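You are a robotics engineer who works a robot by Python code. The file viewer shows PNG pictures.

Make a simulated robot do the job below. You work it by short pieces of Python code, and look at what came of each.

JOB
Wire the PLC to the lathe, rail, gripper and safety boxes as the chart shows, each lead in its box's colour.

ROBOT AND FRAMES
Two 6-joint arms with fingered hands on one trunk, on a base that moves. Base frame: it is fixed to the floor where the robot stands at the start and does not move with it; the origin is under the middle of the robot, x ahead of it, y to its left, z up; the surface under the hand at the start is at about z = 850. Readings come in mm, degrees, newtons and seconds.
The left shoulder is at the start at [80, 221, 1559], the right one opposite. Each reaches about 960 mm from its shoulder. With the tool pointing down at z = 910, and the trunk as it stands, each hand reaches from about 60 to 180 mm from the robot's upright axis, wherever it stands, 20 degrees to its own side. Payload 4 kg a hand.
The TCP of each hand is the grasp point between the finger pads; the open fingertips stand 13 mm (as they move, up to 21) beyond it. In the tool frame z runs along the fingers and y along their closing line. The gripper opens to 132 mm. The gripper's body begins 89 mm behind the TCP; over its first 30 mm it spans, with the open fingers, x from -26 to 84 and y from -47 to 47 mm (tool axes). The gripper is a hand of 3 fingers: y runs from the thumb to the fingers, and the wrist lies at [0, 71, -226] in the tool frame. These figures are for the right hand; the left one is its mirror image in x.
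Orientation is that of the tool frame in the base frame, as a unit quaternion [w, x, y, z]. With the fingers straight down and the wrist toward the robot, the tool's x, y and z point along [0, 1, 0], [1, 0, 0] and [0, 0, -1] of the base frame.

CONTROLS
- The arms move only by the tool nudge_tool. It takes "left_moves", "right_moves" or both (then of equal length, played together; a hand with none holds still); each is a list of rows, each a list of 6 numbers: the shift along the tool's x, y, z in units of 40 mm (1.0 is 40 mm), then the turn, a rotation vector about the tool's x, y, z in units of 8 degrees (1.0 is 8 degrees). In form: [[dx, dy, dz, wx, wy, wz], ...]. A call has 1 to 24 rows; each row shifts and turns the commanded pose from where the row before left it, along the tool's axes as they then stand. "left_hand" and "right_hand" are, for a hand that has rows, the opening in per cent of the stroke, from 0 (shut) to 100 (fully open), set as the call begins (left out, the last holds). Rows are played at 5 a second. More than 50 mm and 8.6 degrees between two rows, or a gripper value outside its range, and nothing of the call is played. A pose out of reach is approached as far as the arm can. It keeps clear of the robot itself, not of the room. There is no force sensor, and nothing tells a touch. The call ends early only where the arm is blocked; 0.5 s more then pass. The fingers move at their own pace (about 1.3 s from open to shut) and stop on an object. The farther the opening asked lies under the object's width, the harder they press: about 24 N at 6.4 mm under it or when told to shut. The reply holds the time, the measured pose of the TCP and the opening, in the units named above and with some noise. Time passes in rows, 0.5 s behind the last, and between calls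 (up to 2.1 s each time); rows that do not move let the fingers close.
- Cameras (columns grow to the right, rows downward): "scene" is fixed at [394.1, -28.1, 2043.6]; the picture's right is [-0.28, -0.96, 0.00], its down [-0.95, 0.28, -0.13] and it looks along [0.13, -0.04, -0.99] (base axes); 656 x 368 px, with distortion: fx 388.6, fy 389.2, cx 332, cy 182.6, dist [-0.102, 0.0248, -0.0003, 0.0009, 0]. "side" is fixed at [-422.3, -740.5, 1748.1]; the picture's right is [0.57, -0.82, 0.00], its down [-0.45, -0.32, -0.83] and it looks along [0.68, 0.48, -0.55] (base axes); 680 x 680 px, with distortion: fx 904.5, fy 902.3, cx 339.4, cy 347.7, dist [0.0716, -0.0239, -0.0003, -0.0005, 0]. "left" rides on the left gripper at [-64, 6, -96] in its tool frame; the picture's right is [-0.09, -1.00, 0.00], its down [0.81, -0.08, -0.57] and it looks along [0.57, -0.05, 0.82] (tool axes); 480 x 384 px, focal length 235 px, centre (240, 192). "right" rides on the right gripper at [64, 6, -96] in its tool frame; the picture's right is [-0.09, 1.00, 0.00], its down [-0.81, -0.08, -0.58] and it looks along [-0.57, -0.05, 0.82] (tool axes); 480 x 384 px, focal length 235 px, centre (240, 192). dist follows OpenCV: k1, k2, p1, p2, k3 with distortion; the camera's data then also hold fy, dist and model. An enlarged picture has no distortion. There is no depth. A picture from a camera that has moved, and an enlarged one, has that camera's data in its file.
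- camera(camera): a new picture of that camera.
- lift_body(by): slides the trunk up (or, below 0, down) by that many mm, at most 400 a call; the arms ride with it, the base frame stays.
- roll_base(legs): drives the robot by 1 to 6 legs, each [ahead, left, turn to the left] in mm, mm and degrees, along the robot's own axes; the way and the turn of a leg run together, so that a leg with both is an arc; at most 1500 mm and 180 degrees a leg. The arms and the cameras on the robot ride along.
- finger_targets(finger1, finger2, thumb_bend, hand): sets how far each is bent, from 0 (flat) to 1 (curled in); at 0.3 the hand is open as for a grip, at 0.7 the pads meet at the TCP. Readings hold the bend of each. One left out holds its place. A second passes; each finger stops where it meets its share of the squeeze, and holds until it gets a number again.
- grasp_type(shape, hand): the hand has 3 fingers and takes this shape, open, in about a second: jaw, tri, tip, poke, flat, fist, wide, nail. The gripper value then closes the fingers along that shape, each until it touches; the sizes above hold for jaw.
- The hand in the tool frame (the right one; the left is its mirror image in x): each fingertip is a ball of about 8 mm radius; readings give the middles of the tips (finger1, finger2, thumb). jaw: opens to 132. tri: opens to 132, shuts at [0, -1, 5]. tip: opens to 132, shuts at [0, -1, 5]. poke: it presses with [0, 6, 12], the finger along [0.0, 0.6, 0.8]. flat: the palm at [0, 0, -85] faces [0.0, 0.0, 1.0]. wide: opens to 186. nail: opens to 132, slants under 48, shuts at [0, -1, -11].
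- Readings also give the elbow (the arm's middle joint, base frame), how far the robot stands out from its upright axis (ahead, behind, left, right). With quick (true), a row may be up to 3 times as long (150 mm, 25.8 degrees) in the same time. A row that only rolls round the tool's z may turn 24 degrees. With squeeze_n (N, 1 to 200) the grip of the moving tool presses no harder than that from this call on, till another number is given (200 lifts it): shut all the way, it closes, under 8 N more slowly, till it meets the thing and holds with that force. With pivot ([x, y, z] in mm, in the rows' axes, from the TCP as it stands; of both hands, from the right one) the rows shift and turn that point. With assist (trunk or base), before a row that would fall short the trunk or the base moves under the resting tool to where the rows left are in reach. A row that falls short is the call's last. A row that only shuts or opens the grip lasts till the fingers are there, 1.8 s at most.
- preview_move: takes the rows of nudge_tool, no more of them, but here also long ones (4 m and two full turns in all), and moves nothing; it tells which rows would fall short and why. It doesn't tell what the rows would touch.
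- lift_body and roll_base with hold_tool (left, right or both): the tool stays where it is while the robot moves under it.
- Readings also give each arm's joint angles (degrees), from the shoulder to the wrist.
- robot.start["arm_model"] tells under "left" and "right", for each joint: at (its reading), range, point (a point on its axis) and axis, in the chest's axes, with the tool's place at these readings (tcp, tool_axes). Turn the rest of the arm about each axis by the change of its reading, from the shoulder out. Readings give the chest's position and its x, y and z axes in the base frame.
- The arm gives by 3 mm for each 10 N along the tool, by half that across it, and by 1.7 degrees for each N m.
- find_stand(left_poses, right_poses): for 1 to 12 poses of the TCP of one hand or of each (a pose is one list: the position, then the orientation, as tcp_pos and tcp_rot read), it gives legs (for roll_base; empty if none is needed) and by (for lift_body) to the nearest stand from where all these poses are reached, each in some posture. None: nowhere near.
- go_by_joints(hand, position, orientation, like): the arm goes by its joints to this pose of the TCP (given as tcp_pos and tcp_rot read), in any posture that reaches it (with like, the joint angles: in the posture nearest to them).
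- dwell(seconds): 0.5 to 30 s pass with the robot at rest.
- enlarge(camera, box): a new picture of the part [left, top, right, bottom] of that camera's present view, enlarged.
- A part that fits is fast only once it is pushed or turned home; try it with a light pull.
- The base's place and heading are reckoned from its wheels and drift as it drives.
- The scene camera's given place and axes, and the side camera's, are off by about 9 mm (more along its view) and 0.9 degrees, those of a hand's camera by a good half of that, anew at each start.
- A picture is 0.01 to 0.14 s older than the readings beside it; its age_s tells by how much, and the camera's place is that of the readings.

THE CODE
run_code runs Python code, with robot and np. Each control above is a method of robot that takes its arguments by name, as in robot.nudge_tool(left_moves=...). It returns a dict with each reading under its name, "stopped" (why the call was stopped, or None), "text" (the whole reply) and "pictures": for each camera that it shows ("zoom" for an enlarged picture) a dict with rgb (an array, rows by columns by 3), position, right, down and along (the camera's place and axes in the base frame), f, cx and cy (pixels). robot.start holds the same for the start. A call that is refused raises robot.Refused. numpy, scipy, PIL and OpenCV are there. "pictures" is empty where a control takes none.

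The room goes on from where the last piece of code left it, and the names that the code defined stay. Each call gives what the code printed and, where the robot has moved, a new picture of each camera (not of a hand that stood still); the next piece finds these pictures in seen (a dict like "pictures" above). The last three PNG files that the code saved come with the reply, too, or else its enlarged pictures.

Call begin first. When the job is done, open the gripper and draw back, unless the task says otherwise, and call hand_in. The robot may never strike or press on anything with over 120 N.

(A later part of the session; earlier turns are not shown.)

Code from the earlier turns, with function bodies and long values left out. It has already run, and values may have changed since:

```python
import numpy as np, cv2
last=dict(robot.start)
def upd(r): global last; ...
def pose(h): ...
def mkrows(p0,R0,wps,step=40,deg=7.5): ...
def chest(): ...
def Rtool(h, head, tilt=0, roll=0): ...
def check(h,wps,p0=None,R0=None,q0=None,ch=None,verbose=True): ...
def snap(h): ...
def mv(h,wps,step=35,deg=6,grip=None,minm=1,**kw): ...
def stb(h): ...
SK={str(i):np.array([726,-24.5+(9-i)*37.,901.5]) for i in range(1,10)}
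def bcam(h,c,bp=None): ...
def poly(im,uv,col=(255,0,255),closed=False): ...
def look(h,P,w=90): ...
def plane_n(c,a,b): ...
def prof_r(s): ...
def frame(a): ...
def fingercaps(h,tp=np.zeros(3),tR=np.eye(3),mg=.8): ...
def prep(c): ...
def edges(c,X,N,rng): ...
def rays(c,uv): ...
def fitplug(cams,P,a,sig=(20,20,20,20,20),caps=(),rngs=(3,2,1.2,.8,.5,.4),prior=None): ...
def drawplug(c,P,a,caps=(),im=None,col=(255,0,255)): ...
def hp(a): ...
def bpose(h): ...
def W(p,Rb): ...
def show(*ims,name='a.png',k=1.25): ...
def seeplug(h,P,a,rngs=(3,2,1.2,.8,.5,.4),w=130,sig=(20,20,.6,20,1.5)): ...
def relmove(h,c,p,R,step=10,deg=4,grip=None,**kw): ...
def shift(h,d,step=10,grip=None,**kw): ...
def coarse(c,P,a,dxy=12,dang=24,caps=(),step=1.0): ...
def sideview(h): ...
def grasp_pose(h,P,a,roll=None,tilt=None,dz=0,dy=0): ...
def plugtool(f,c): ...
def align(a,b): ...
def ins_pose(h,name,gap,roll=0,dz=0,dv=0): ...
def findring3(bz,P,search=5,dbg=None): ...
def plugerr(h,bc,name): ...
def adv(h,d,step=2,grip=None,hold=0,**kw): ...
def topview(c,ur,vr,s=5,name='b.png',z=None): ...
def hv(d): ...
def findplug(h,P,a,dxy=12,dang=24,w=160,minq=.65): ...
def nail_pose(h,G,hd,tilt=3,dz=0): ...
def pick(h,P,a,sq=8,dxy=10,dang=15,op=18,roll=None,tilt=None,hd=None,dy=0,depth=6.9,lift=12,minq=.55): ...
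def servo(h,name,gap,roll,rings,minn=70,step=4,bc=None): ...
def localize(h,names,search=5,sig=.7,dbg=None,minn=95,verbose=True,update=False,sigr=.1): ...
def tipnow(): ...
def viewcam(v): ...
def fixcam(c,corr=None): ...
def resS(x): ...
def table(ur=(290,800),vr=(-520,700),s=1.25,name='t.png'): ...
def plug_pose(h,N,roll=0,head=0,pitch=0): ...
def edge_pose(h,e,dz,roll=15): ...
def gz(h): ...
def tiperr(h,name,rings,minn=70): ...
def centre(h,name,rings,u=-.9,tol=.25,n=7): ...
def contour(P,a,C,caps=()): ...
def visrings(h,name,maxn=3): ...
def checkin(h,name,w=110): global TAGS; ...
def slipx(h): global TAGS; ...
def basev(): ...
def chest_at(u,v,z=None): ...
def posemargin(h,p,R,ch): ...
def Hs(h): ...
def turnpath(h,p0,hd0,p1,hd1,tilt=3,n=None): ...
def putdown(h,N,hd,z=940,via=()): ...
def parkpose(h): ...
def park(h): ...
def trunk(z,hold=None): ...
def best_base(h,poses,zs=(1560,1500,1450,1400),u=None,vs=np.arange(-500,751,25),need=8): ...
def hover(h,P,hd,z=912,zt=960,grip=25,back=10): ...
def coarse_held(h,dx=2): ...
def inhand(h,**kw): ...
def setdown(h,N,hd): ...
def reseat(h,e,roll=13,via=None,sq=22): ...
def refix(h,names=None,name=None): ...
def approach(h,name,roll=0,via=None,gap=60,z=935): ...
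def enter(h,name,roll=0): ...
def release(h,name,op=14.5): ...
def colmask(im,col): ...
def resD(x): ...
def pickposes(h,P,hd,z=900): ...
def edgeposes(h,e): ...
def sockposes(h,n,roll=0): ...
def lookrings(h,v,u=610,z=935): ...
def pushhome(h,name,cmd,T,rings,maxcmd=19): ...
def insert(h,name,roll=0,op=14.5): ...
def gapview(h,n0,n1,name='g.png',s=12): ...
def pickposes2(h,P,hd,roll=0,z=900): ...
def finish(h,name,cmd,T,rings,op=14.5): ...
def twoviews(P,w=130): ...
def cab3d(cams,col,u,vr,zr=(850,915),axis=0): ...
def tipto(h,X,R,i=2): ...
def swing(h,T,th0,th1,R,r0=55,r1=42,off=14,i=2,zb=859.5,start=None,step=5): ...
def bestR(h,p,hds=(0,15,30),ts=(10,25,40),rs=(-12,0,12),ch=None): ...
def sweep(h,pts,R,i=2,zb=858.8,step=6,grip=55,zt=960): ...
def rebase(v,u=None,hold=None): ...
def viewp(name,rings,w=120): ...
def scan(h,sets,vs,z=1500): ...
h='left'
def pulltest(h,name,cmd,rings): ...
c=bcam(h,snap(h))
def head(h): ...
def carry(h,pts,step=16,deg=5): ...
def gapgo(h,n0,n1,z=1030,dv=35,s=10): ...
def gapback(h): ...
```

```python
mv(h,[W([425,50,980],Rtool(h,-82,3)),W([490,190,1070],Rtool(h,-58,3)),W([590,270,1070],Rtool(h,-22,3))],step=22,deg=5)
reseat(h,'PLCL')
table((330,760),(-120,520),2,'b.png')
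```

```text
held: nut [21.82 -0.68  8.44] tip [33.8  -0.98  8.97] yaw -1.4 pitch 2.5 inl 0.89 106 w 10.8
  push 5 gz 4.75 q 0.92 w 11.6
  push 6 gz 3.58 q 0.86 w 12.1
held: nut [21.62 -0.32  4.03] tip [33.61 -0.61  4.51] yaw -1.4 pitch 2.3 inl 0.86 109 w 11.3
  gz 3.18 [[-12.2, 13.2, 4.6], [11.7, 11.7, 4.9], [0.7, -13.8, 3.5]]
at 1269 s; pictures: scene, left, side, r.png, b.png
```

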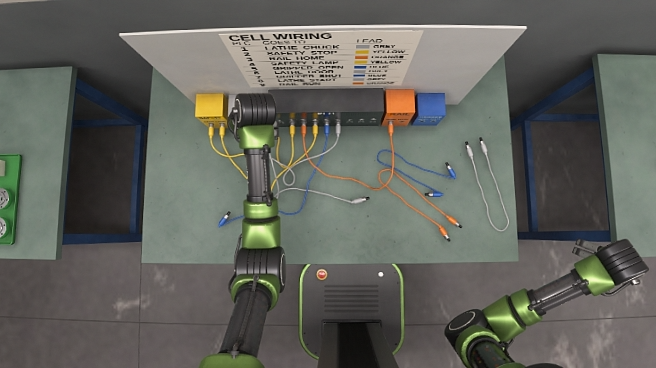

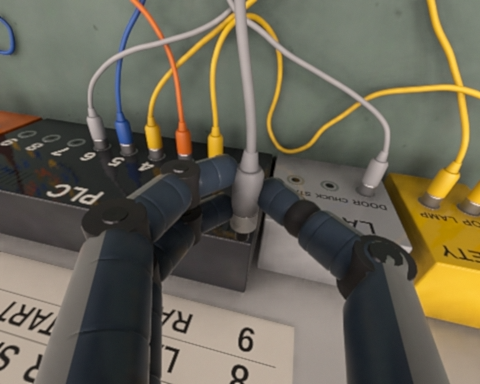

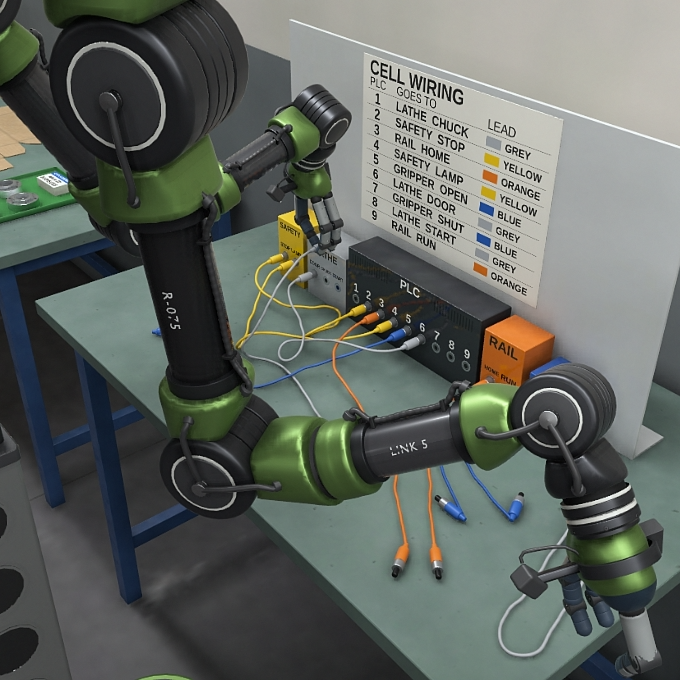

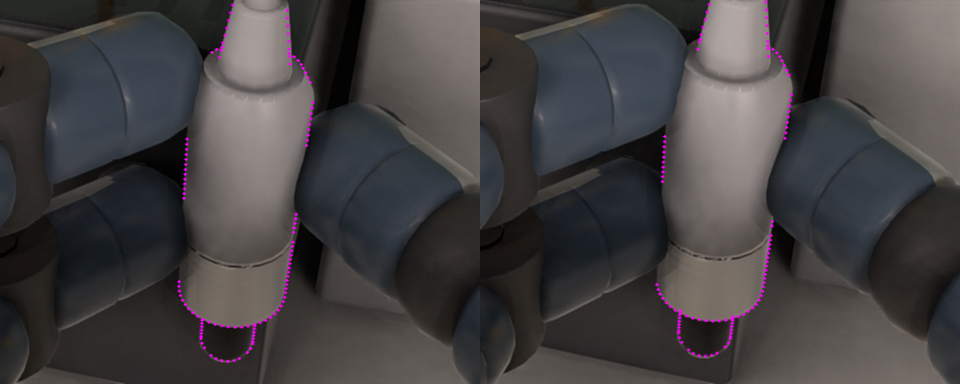

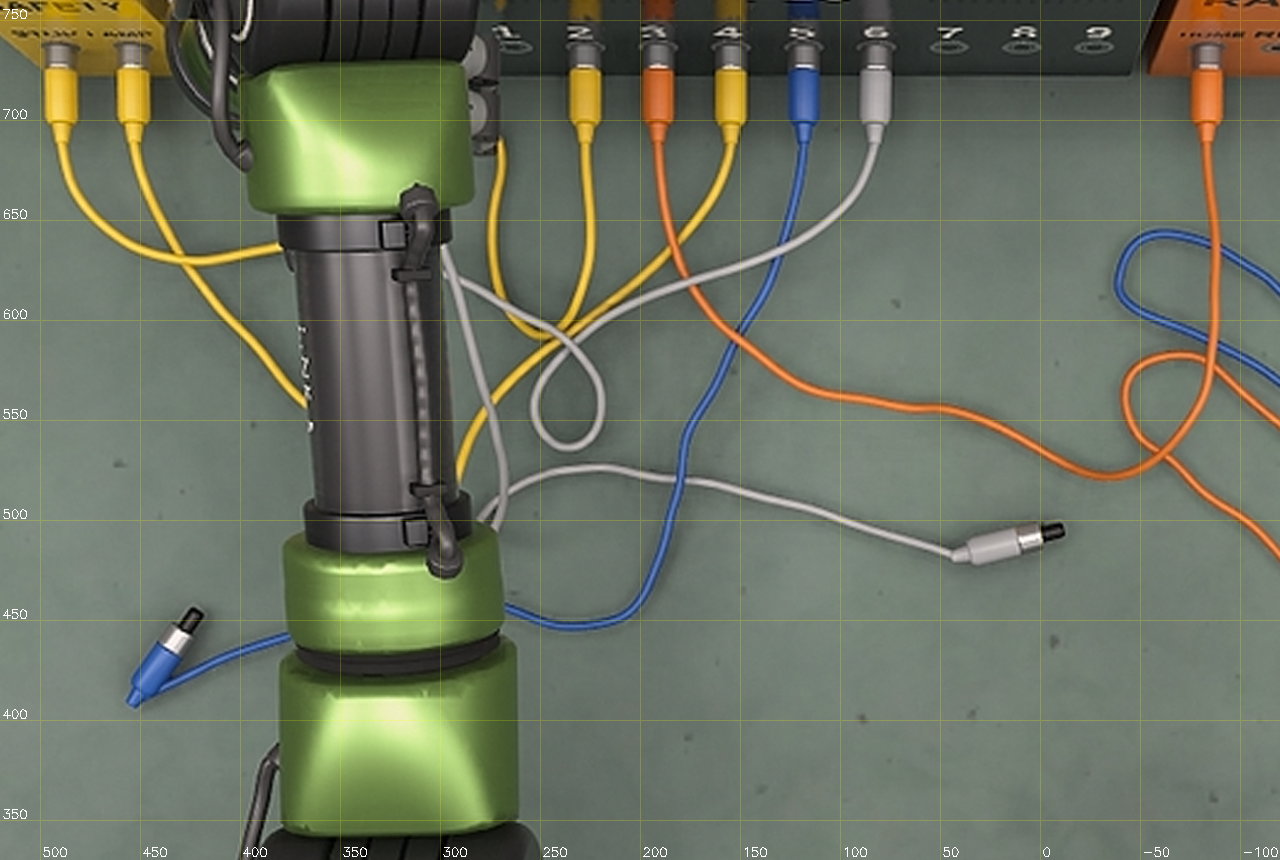

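```python
im=approach(h,'CHUCK',roll=12,z=965,gap=32)
show(im,k=1)
```

```text
held: nut [21.74 -0.22  4.12] tip [33.73 -0.46  4.5 ] yaw -1.1 pitch 1.8 inl 0.81 110 w 11.3
  gz 3.44
at 1272 s; pictures: scene, left, side, a.png
```

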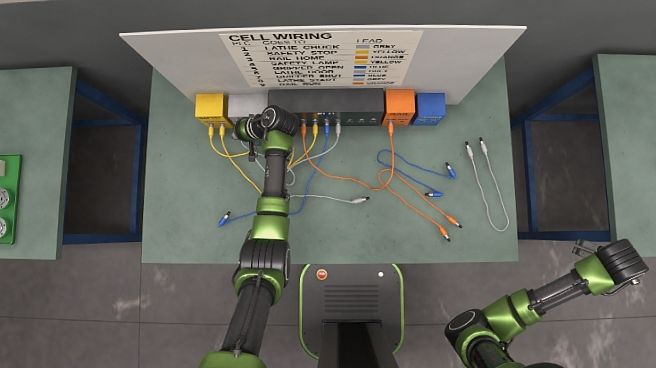

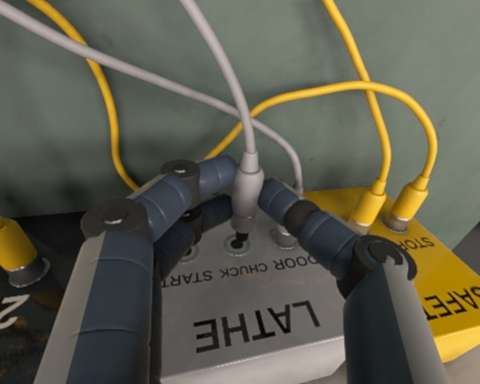

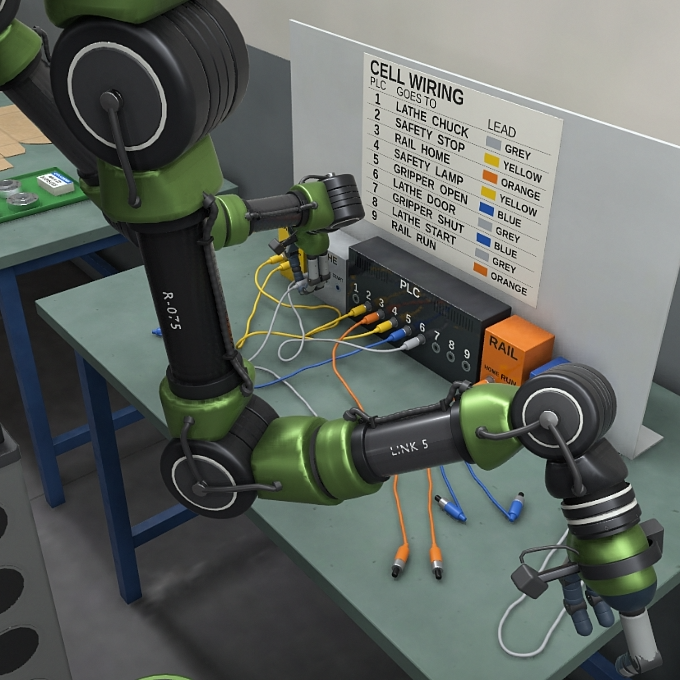

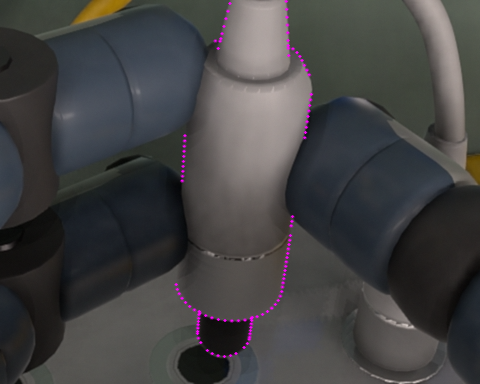

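```python
insert(h,'CHUCK',roll=12,op=13)
```

```text
held: nut [21.74 -0.43  4.05] tip [33.73 -0.72  4.42] yaw -1.4 pitch 1.8 inl 0.89 111 w 11.4
rings {'CHUCK': (9.46, 91)} d [-0.11 -0.28 -0.03 -0.    0.   -0.  ] chi 0.19
nut-socket [-26.94  -0.17  -0.65] tip-socket [-14.94  -0.13  -0.67] axis (0.2, -0.1)
  rings ['CHUCK']
  centred [-1.24  0.12  0.24] n 4 rings 1
  cmd 1.6 tip [0.91 0.32 0.32]
  cmd 3.1 tip [2.04 0.21 0.19]
  cmd 6.1 tip [3.96 0.14 0.6 ] 1
  cmd 9.1 tip [6.29 0.32 0.17] 1
  cmd 11.1 tip [ 7.18  0.17 -0.69] 1
  cmd 13.1 tip [ 7.74 -0.02 -0.54] 1
no rings
  cmd 15.1 tip [11.29 -0.22 -0.76] 0
no rings
  cmd 17.1 tip [11.38  0.03 -0.75] 0
  slip -0.76 q 0.79
no rings
  pull: tip [10.8  -0.67  0.2 ] None
no rings
CHUCK CHECK nut-socket [-0.54 -0.77  0.31] axis (-0.5, 0.8) inl 0.86 137 rings None
at 1293 s; pictures: scene, left, side, a.png
```

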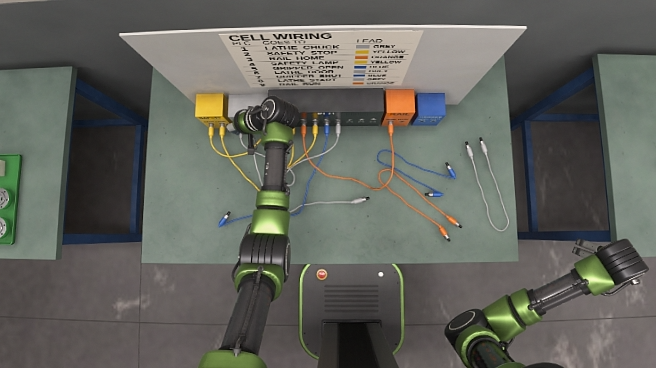

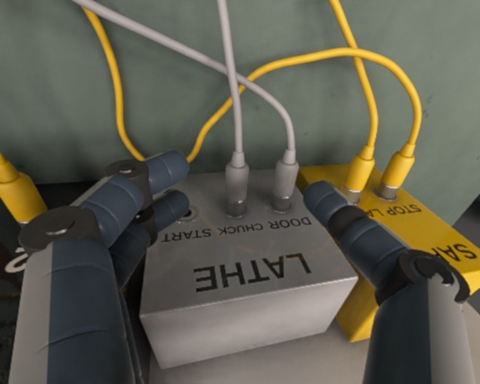

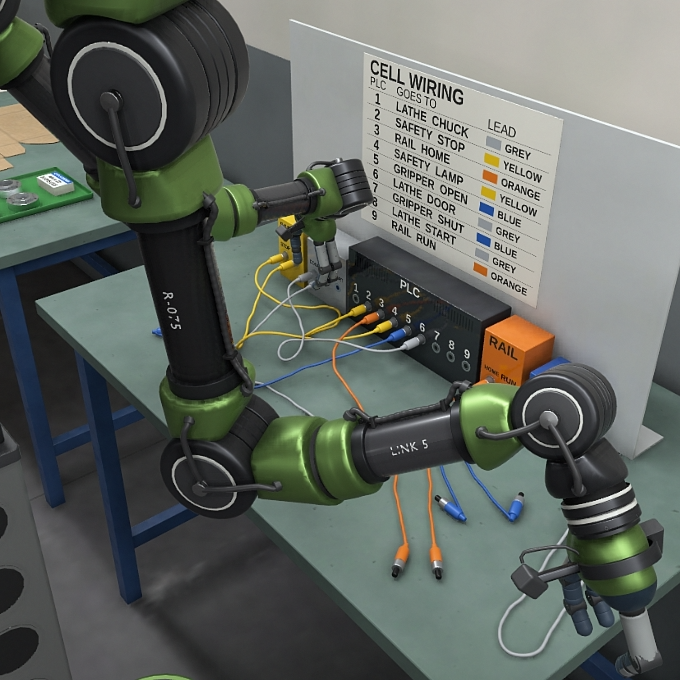

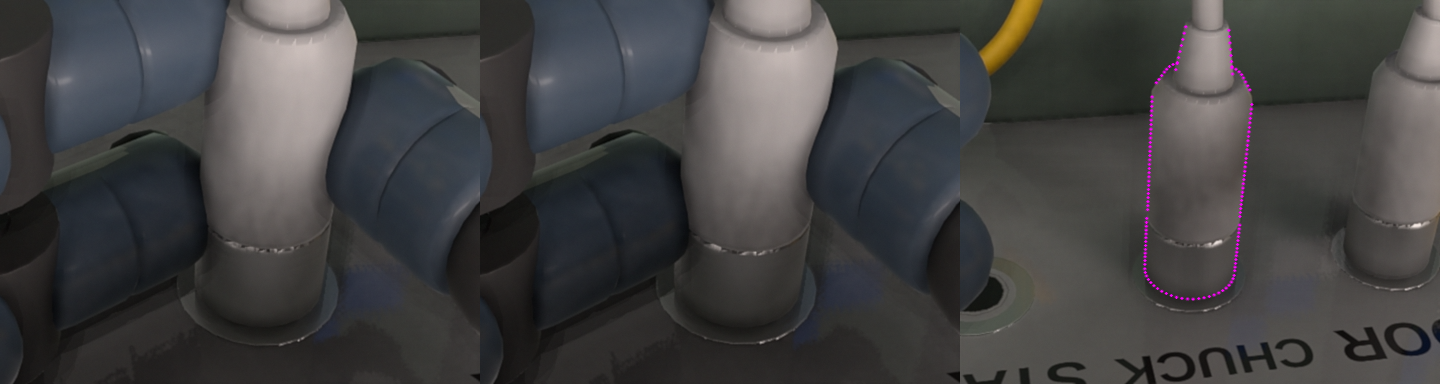

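```python
park(h);table()
vs=np.arange(-400,901,25)
for hh in ('left','right'):
    print(hh,'OPEN');best_base(hh,sockposes(hh,'OPEN',0),zs=(1530,1500),vs=vs)
    for e in ('RAILR','GRIPR','PLCR'): print(hh,e);best_base(hh,edgeposes(hh,e),zs=(1530,1500),vs=vs)
```

```text
left OPEN
  z 1530 best v -400 margin 20.9 ok [(-400, -300)]
  z 1500 best v -400 margin 17.1 ok [(-400, -250)]
left RAILR
  z 1530 best v -400 margin 14.7 ok [(-400, -325)]
  z 1500 best v -400 margin 11.9 ok [(-400, -350)]
left GRIPR
  z 1530 best v -400 margin 3.8 ok []
  z 1500 best v -400 margin 8.2 ok [(-400, -400)]
left PLCR
  z 1530 best v -400 margin 21.1 ok [(-400, -250)]
  z 1500 best v -400 margin 18.3 ok [(-400, -275)]
right OPEN
  z 1530 best v 125 margin 23.2 ok [(-50, 275)]
  z 1500 best v 200 margin 27.9 ok [(-100, 325)]
right RAILR
  z 1530 best v 275 margin 23.6 ok [(-25, 350)]
  z 1500 best v 325 margin 23.1 ok [(75, 375)]
right GRIPR
  z 1530 best v 125 margin 24.2 ok [(-200, 200)]
  z 1500 best v 175 margin 23.4 ok [(-125, 250)]
right PLCR
  z 1530 best v 375 margin 23.0 ok [(100, 450)]
  z 1500 best v 425 margin 22.6 ok [(200, 475)]
at 1297 s; pictures: scene, left, side, t.png
```

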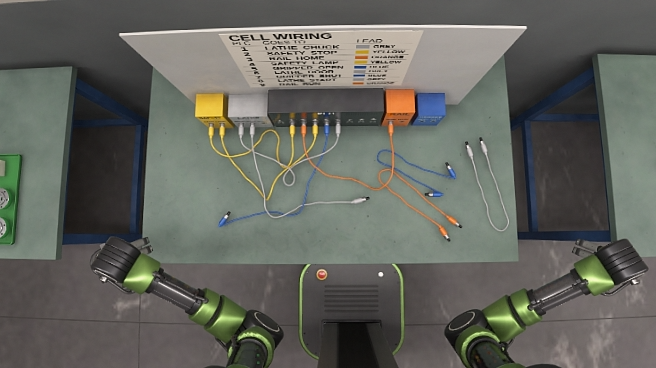

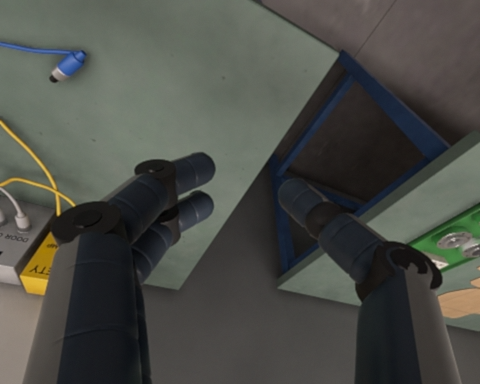

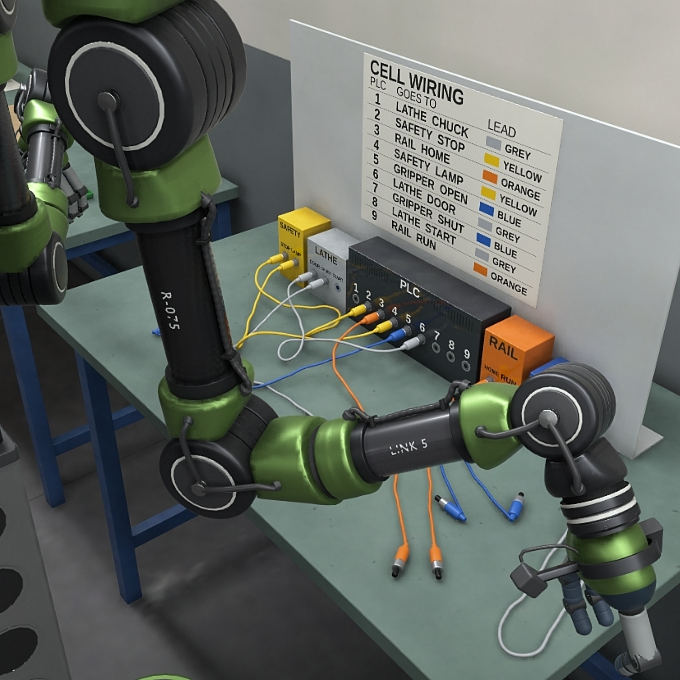

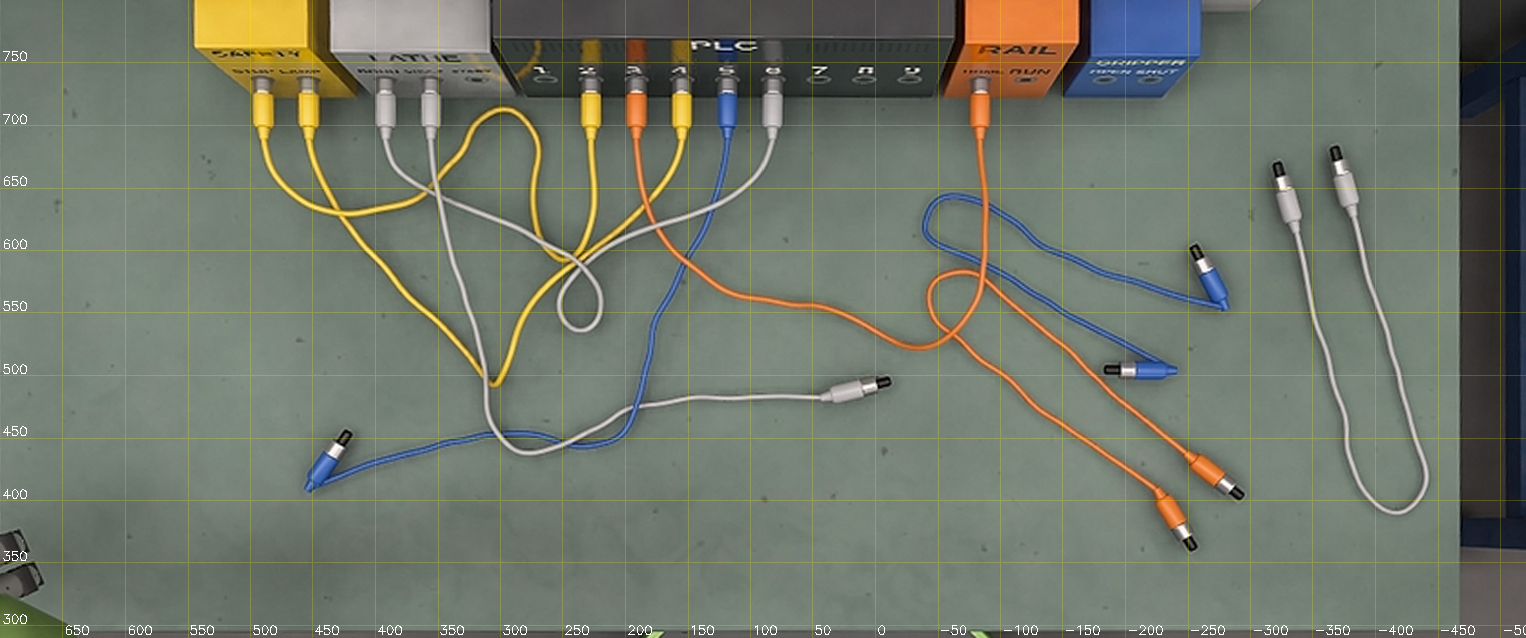

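```python
table((380,500),(370,500),5,'b.png')
p,R=bpose(h);mv(h,turnpath(h,p,head(h),[420,450,990],-45,tilt=8),step=40,deg=7)
T=np.array([410,453,0.]);pts=[(446,409)]+[tuple((T+45*hv(t)+12*hv(t-90))[:2]) for t in (-28,-15,-2,10,18)]
sweep(h,pts,Rtool(h,-50,5,-10),step=4,zt=945,zb=859)
mv(h,[W([425,455,925],Rtool(h,0,6))],grip=45)
c=bcam(h,snap(h));topview(c,(370,520),(370,540),s=4,name='g.png')
```

```text
left worst margin (-0.4, 6, array([524.91, 295.96, 870.5 ])) jump 2.9 end q [  33.34  -10.78    0.    110.71    0.59  -69.76 -171.22]
Traceback (most recent call last):
  File "code169", line 4, in <module>
    sweep(h,pts,Rtool(h,-50,5,-10),step=4,zt=945,zb=859)
    ~~~~~^^^^^^^^^^^^^^^^^^^^^^^^^^^^^^^^^^^^^^^^^^^^^^^
  File "code132", line 6, in sweep
    if check(h,wp+wp2+wp3,verbose=False)[0]<1: check(h,wp+wp2+wp3);raise Exception('margin')
                                                                   ^^^^^^^^^^^^^^^^^^^^^^^^^
Exception: margin
at 1300 s; pictures: scene, left, side, b.png
```

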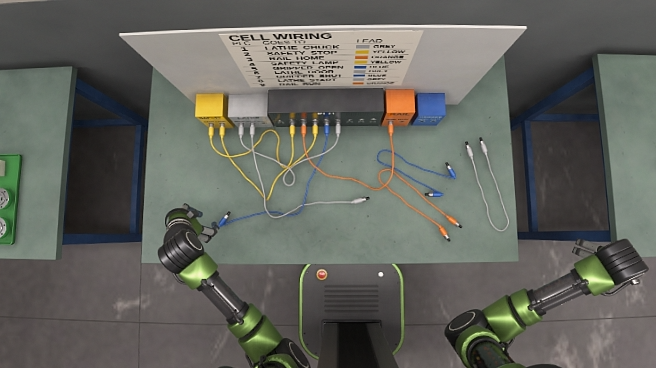

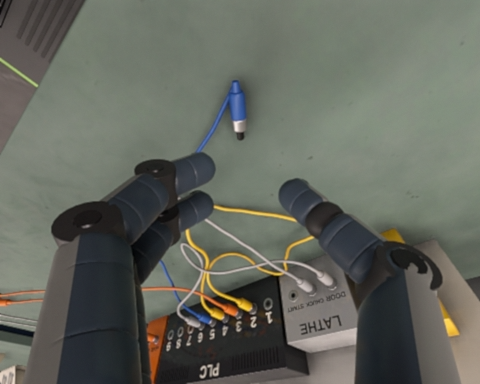

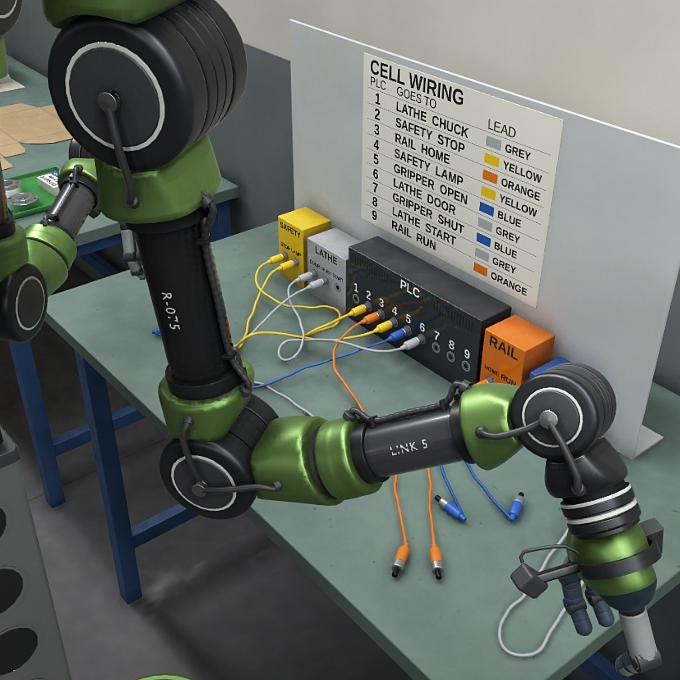

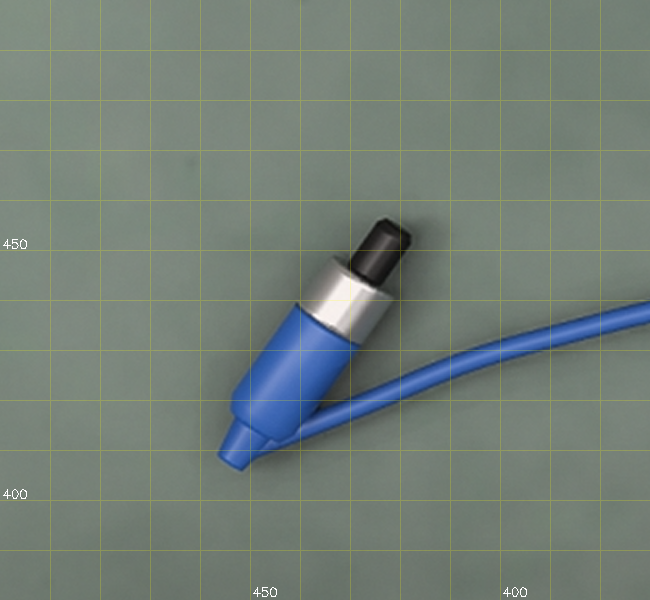

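```python
sweep(h,pts,Rtool(h,-32,5,-10),step=4,zt=945,zb=859)
mv(h,[W([425,455,925],Rtool(h,0,6))],grip=45)
c=bcam(h,snap(h));topview(c,(370,520),(370,540),s=4,name='g.png')
```

```text
at 1310 s; pictures: scene, left, side, g.png
```

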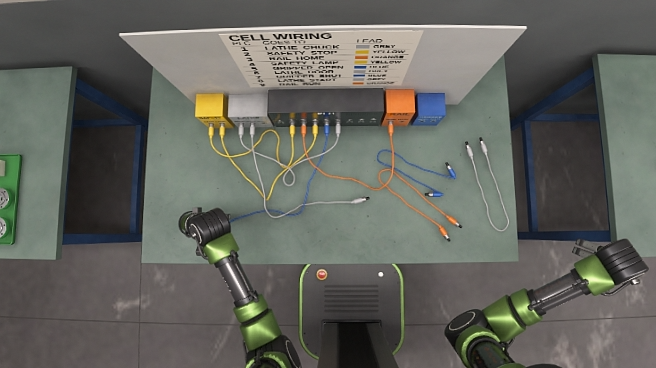

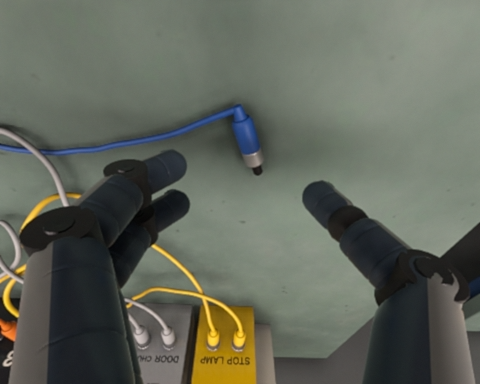

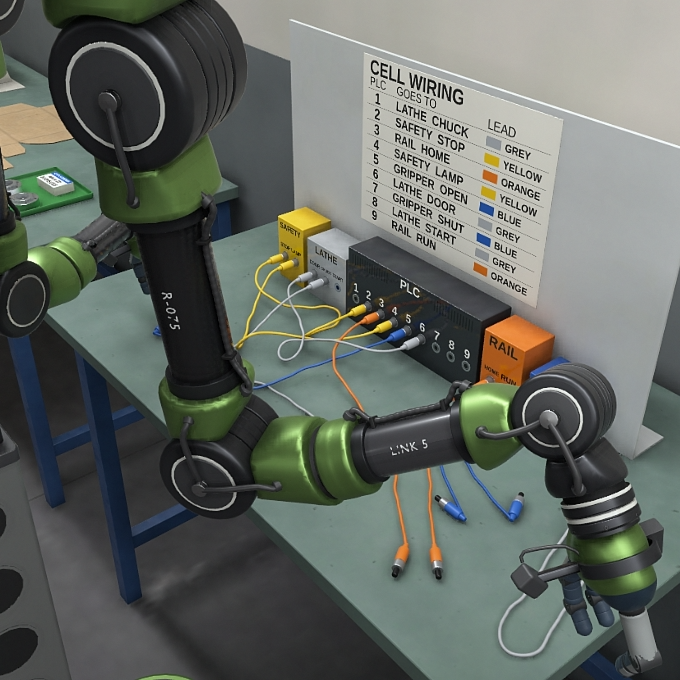

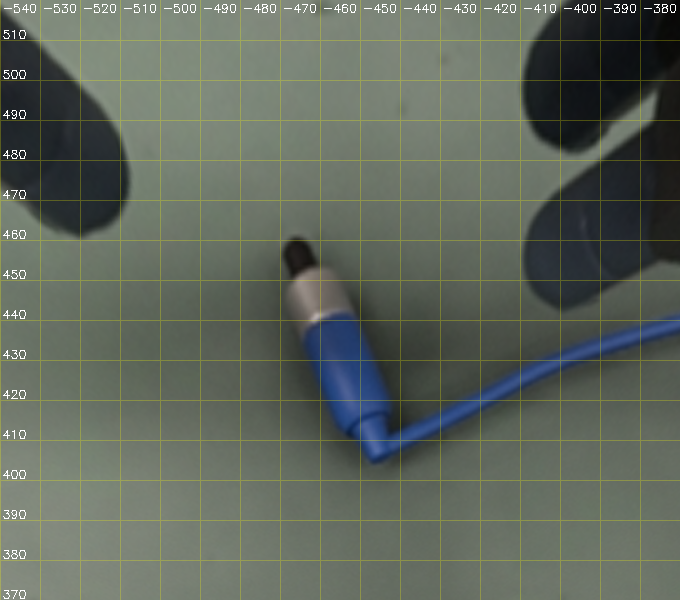

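```python
print([round(posemargin(h,p,R,chest())) for p,R in pickposes(h,(450,462),20)])
hover(h,(450,462),20,zt=925,z=905)
pick(h,(450,462),hv(20),sq=6,op=18,lift=12)
print('gz',gz(h))
wp=[W([345,440,885],Rtool(h,-15,3)),W([350,420,950],Rtool(h,-25,5)),W([420,380,1030],Rtool(h,-30,5))]
mv(h,wp,step=18,deg=5)
table((330,620),(60,520),2.5,'b.png')
```

```text
[33, 28]
plug [447.64 462.38 856.92] (22.4, -0.7) coarse 0.75 inl 0.97 167
plug [447.8  462.25 858.04] (22.3, -0.5) coarse 0.81 inl 0.96 161
plug [447.78 462.27 858.13] (22.9, -0.4) coarse 0.8 inl 0.97 161
 in tool [23.14 -0.12  8.34] [0.   0.25 6.9 ] err [0.69 0.49 0.21]
held: nut [22.95  0.1   8.85] tip [34.92  0.18  9.64] yaw 0.4 pitch 3.7 inl 0.89 102 w 9.1
[[-11.9, 13.1, 4.9], [12.3, 12.9, 5.8], [0.3, -13.8, 4.0]]
gz 7.355911927206964
at 1321 s; pictures: scene, left, side, a.png, b.png
```

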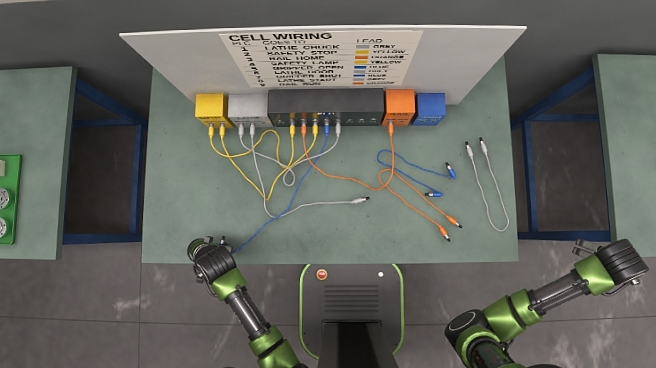

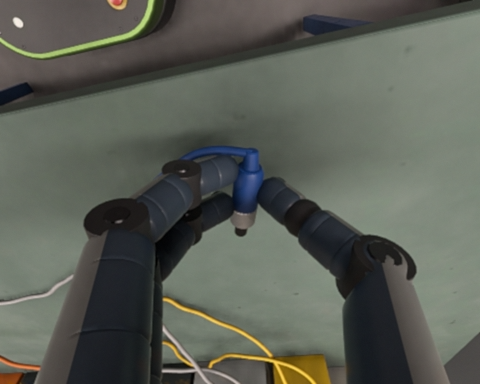

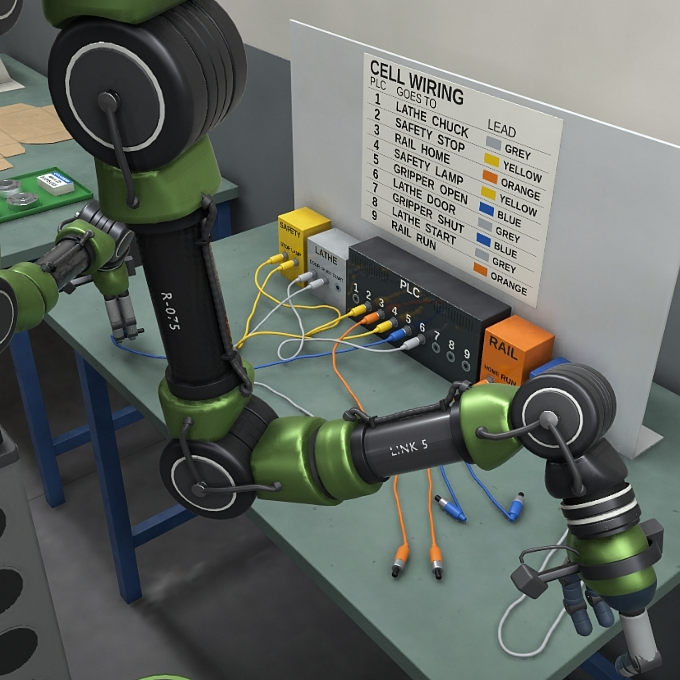

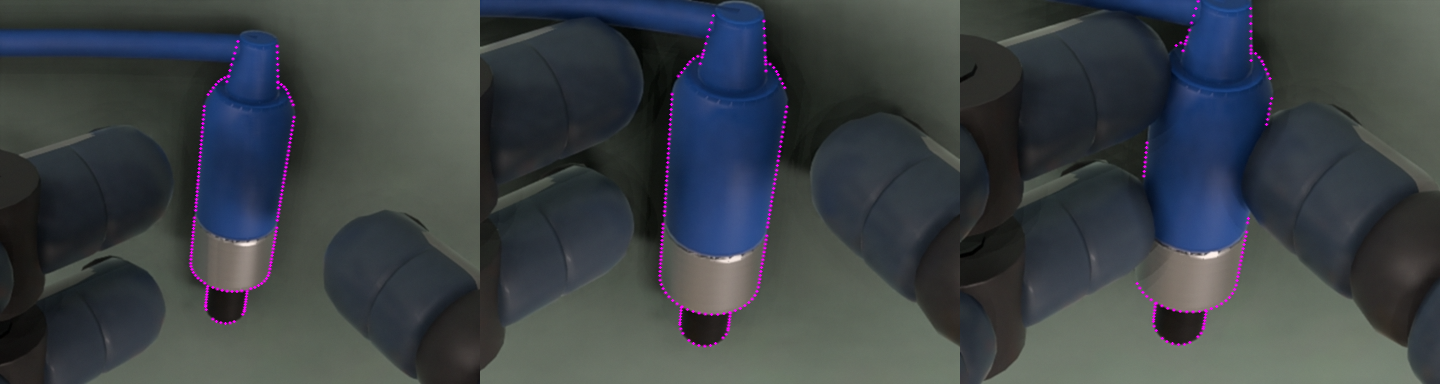

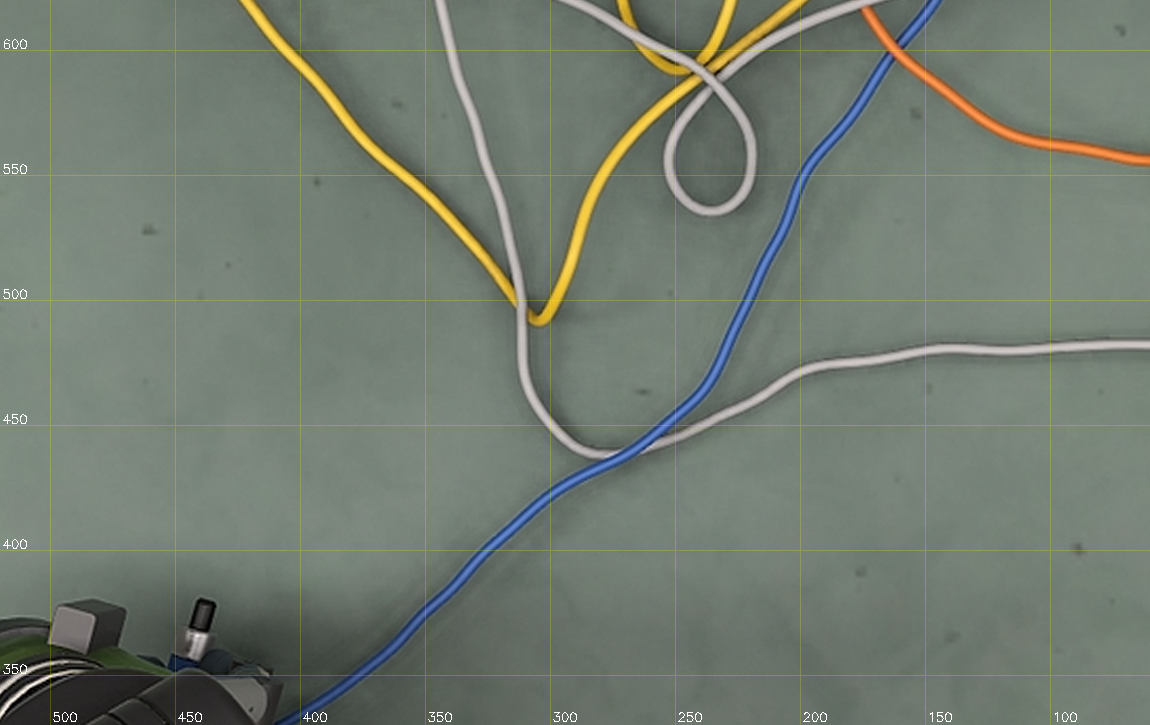

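```python
stb(h);print(last['stopped']);print([ (k,v) for k,v in last.items() if 'reach' in k or 'block' in k]);print(last['text'][-700:])
wp=[W([400,420,940],Rtool(h,-15,5)),W([480,370,1030],Rtool(h,-20,5)),W([590,285,1060],Rtool(h,-15,3))]
r=robot.preview_move(left_moves=mkrows(*pose(h),wp,25,6));print(r['text'][:600])
```

```text
left bench [344.18 436.28 892.8 ] x [ 0.96 -0.27  0.06] z [ 0.06 -0.02 -1.  ] q [35.4, -24.0, 0.0, 111.8, -25.8, -56.2, -131.4] w 9.1
None
[('right hand out of reach, approached as far as the arm can', "row 11 (row 11: the arm would meet the robot's body; short by 17.0 mm and 4.0 degrees)"), ('left hand out of reach, approached as far as the arm can', "row 9 (row 9: the arm would meet the robot's body; short by 9.0 mm and 1.0 degrees)")]
 meet the robot's body; short by 9.0 mm and 1.0 degrees)
right_tcp_pos: [170.5, -642.2, 1060.2]
right_tcp_rot: [0.082, 0.31, 0.947, -0.027]
right_grip_width: 34.3
right_shape: jaw
right_bend: [0.6, 0.6, 0.6]
right_fingertips: [[12.4, 24.9, 5.0], [-12.0, 25.1, 5.7], [-0.1, -25.0, 4.0]]
right_joint angles: [56.6, -0.8, 0.0, 119.4, -26.2, -86.1, -128.5]
right_elbow: [82.6, -257.1, 1151.7]
left joints allow a turn about the tool's z of: [0.0, -90.0]
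trunk travel left (down, up): [-780.0, 60.0]
robot x, y, heading: [56.7, 11.7, -15.7]
stands out: [333.0, 290.0, 472.0, 659.0]
chest position: [57.5, 7.7, 1528.4]
chest axes: [[0.9626, -0.271, -0.001], [0.271, 0.9626, 0.0005], [0.0008, -0.0007, 1.0]]
every row is in reach
left fingertips at the last pose, as now bent (base frame): [[631.0, 107.0, 1053.0], [652.0, 94.0, 1054.0], [655.0, 124.0, 1055.0]]
at 1321 s; pictures: scene, side
```

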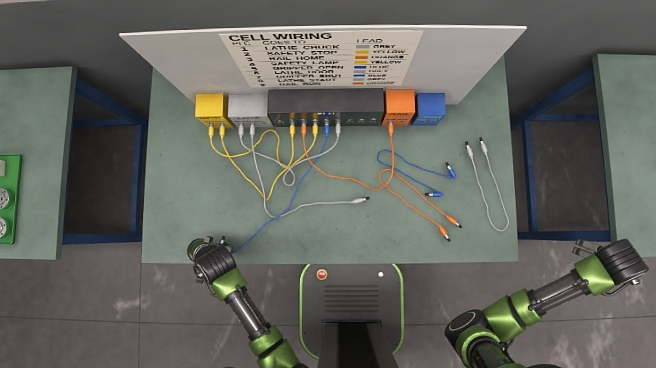

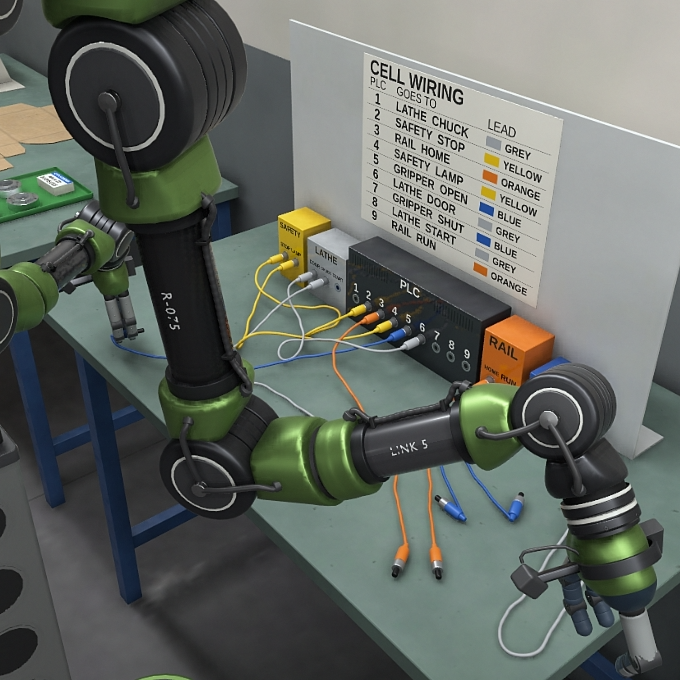

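```python
def play(h,rows,grip=None,**kw):
    r=None
    for i in range(0,len(rows),24):
        a={h+'_moves':rows[i:i+24]}
        if grip is not None: a[h+'_hand']=grip
        r0=robot.nudge_tool(**a,**kw);r=upd(r0)
        sh=[v for k,v in r0.items() if 'out of reach' in k]
        if sh: raise Exception('fell short: '+str(sh))
        if r['stopped']: raise Exception('stopped: '+str(r['stopped']))
    return r
mv(h,wp,step=22,deg=5)
reseat(h,'PLCL')
```

```text
held: nut [22.91 -0.03  8.86] tip [34.89  0.    9.62] yaw 0.1 pitch 3.6 inl 0.98 103 w 9.0
  push 5 gz 6.34 q 0.81 w 10.1
  push 6 gz 6.31 q 0.81 w 10.1
  push 7 gz 6.08 q 0.81 w 10.2
  push 8 gz 5.93 q 0.81 w 10.1
  push 9 gz 5.78 q 0.75 w 10.3
  push 10 gz 4.11 q 0.87 w 10.5
  push 11 gz 4.03 q 0.85 w 10.6
held: nut [22.73 -0.52  5.78] tip [34.67 -1.01  6.86] yaw -2.3 pitch 5.2 inl 0.91 104 w 10.4
  gz 3.73 [[-12.5, 12.7, 4.8], [12.4, 11.8, 5.7], [0.5, -13.7, 2.6]]
at 1337 s; pictures: scene, left, side, r.png
```

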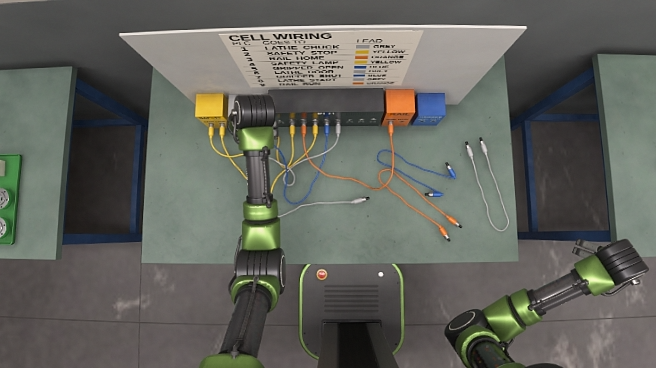

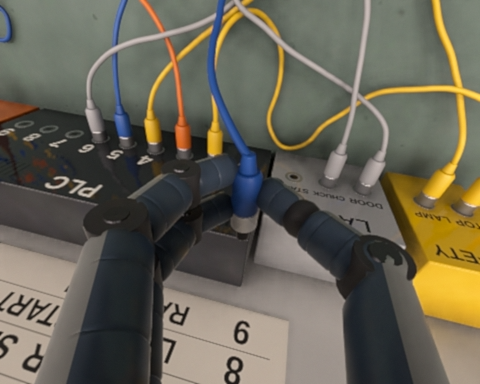

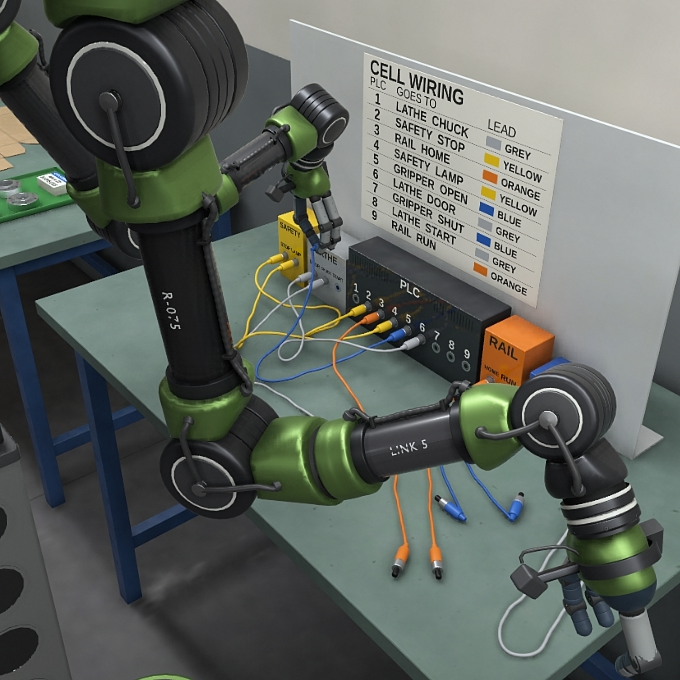

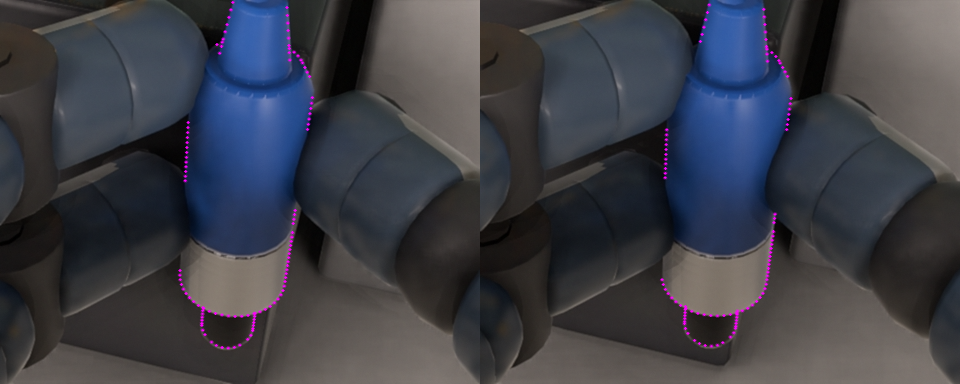

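```python
mv(h,[W([600,265,1080],Rtool(h,-15,5)),W([560,245,1105],Rtool(h,-30,8))],step=22,deg=5)
rebase(-345);stb(h)
mv(h,[W([625,-165,1040],Rtool(h,-5,4))],step=22,deg=5)
im=approach(h,'OPEN',roll=0,z=945)
table((330,760),(-320,320),2,'b.png')
```

```text
base [  50.89 -345.63 1526.5 ] [-43.8, -343.8, -15.6] None
left bench [ 559.96 -120.27 1105.6 ] x [ 0.86 -0.49  0.14] z [ 0.12 -0.07 -0.99] q [-6.7, 5.0, 0.0, 121.2, -33.7, -99.6, -124.3] w 10.4
held: nut [23.08 -0.99  5.9 ] tip [35.03 -1.53  6.84] yaw -2.6 pitch 4.5 inl 0.97 104 w 9.7
  gz 4.1
rings {'SHUT': (9.37, 158), 'OPEN': (9.39, 158)} d [-1.51 -5.59 -0.1   0.17  0.   -0.13] chi 0.65
  frame -15.6 [4.39 2.73 0.1 ]
at 1348 s; pictures: scene, right, left, side, b.png
```

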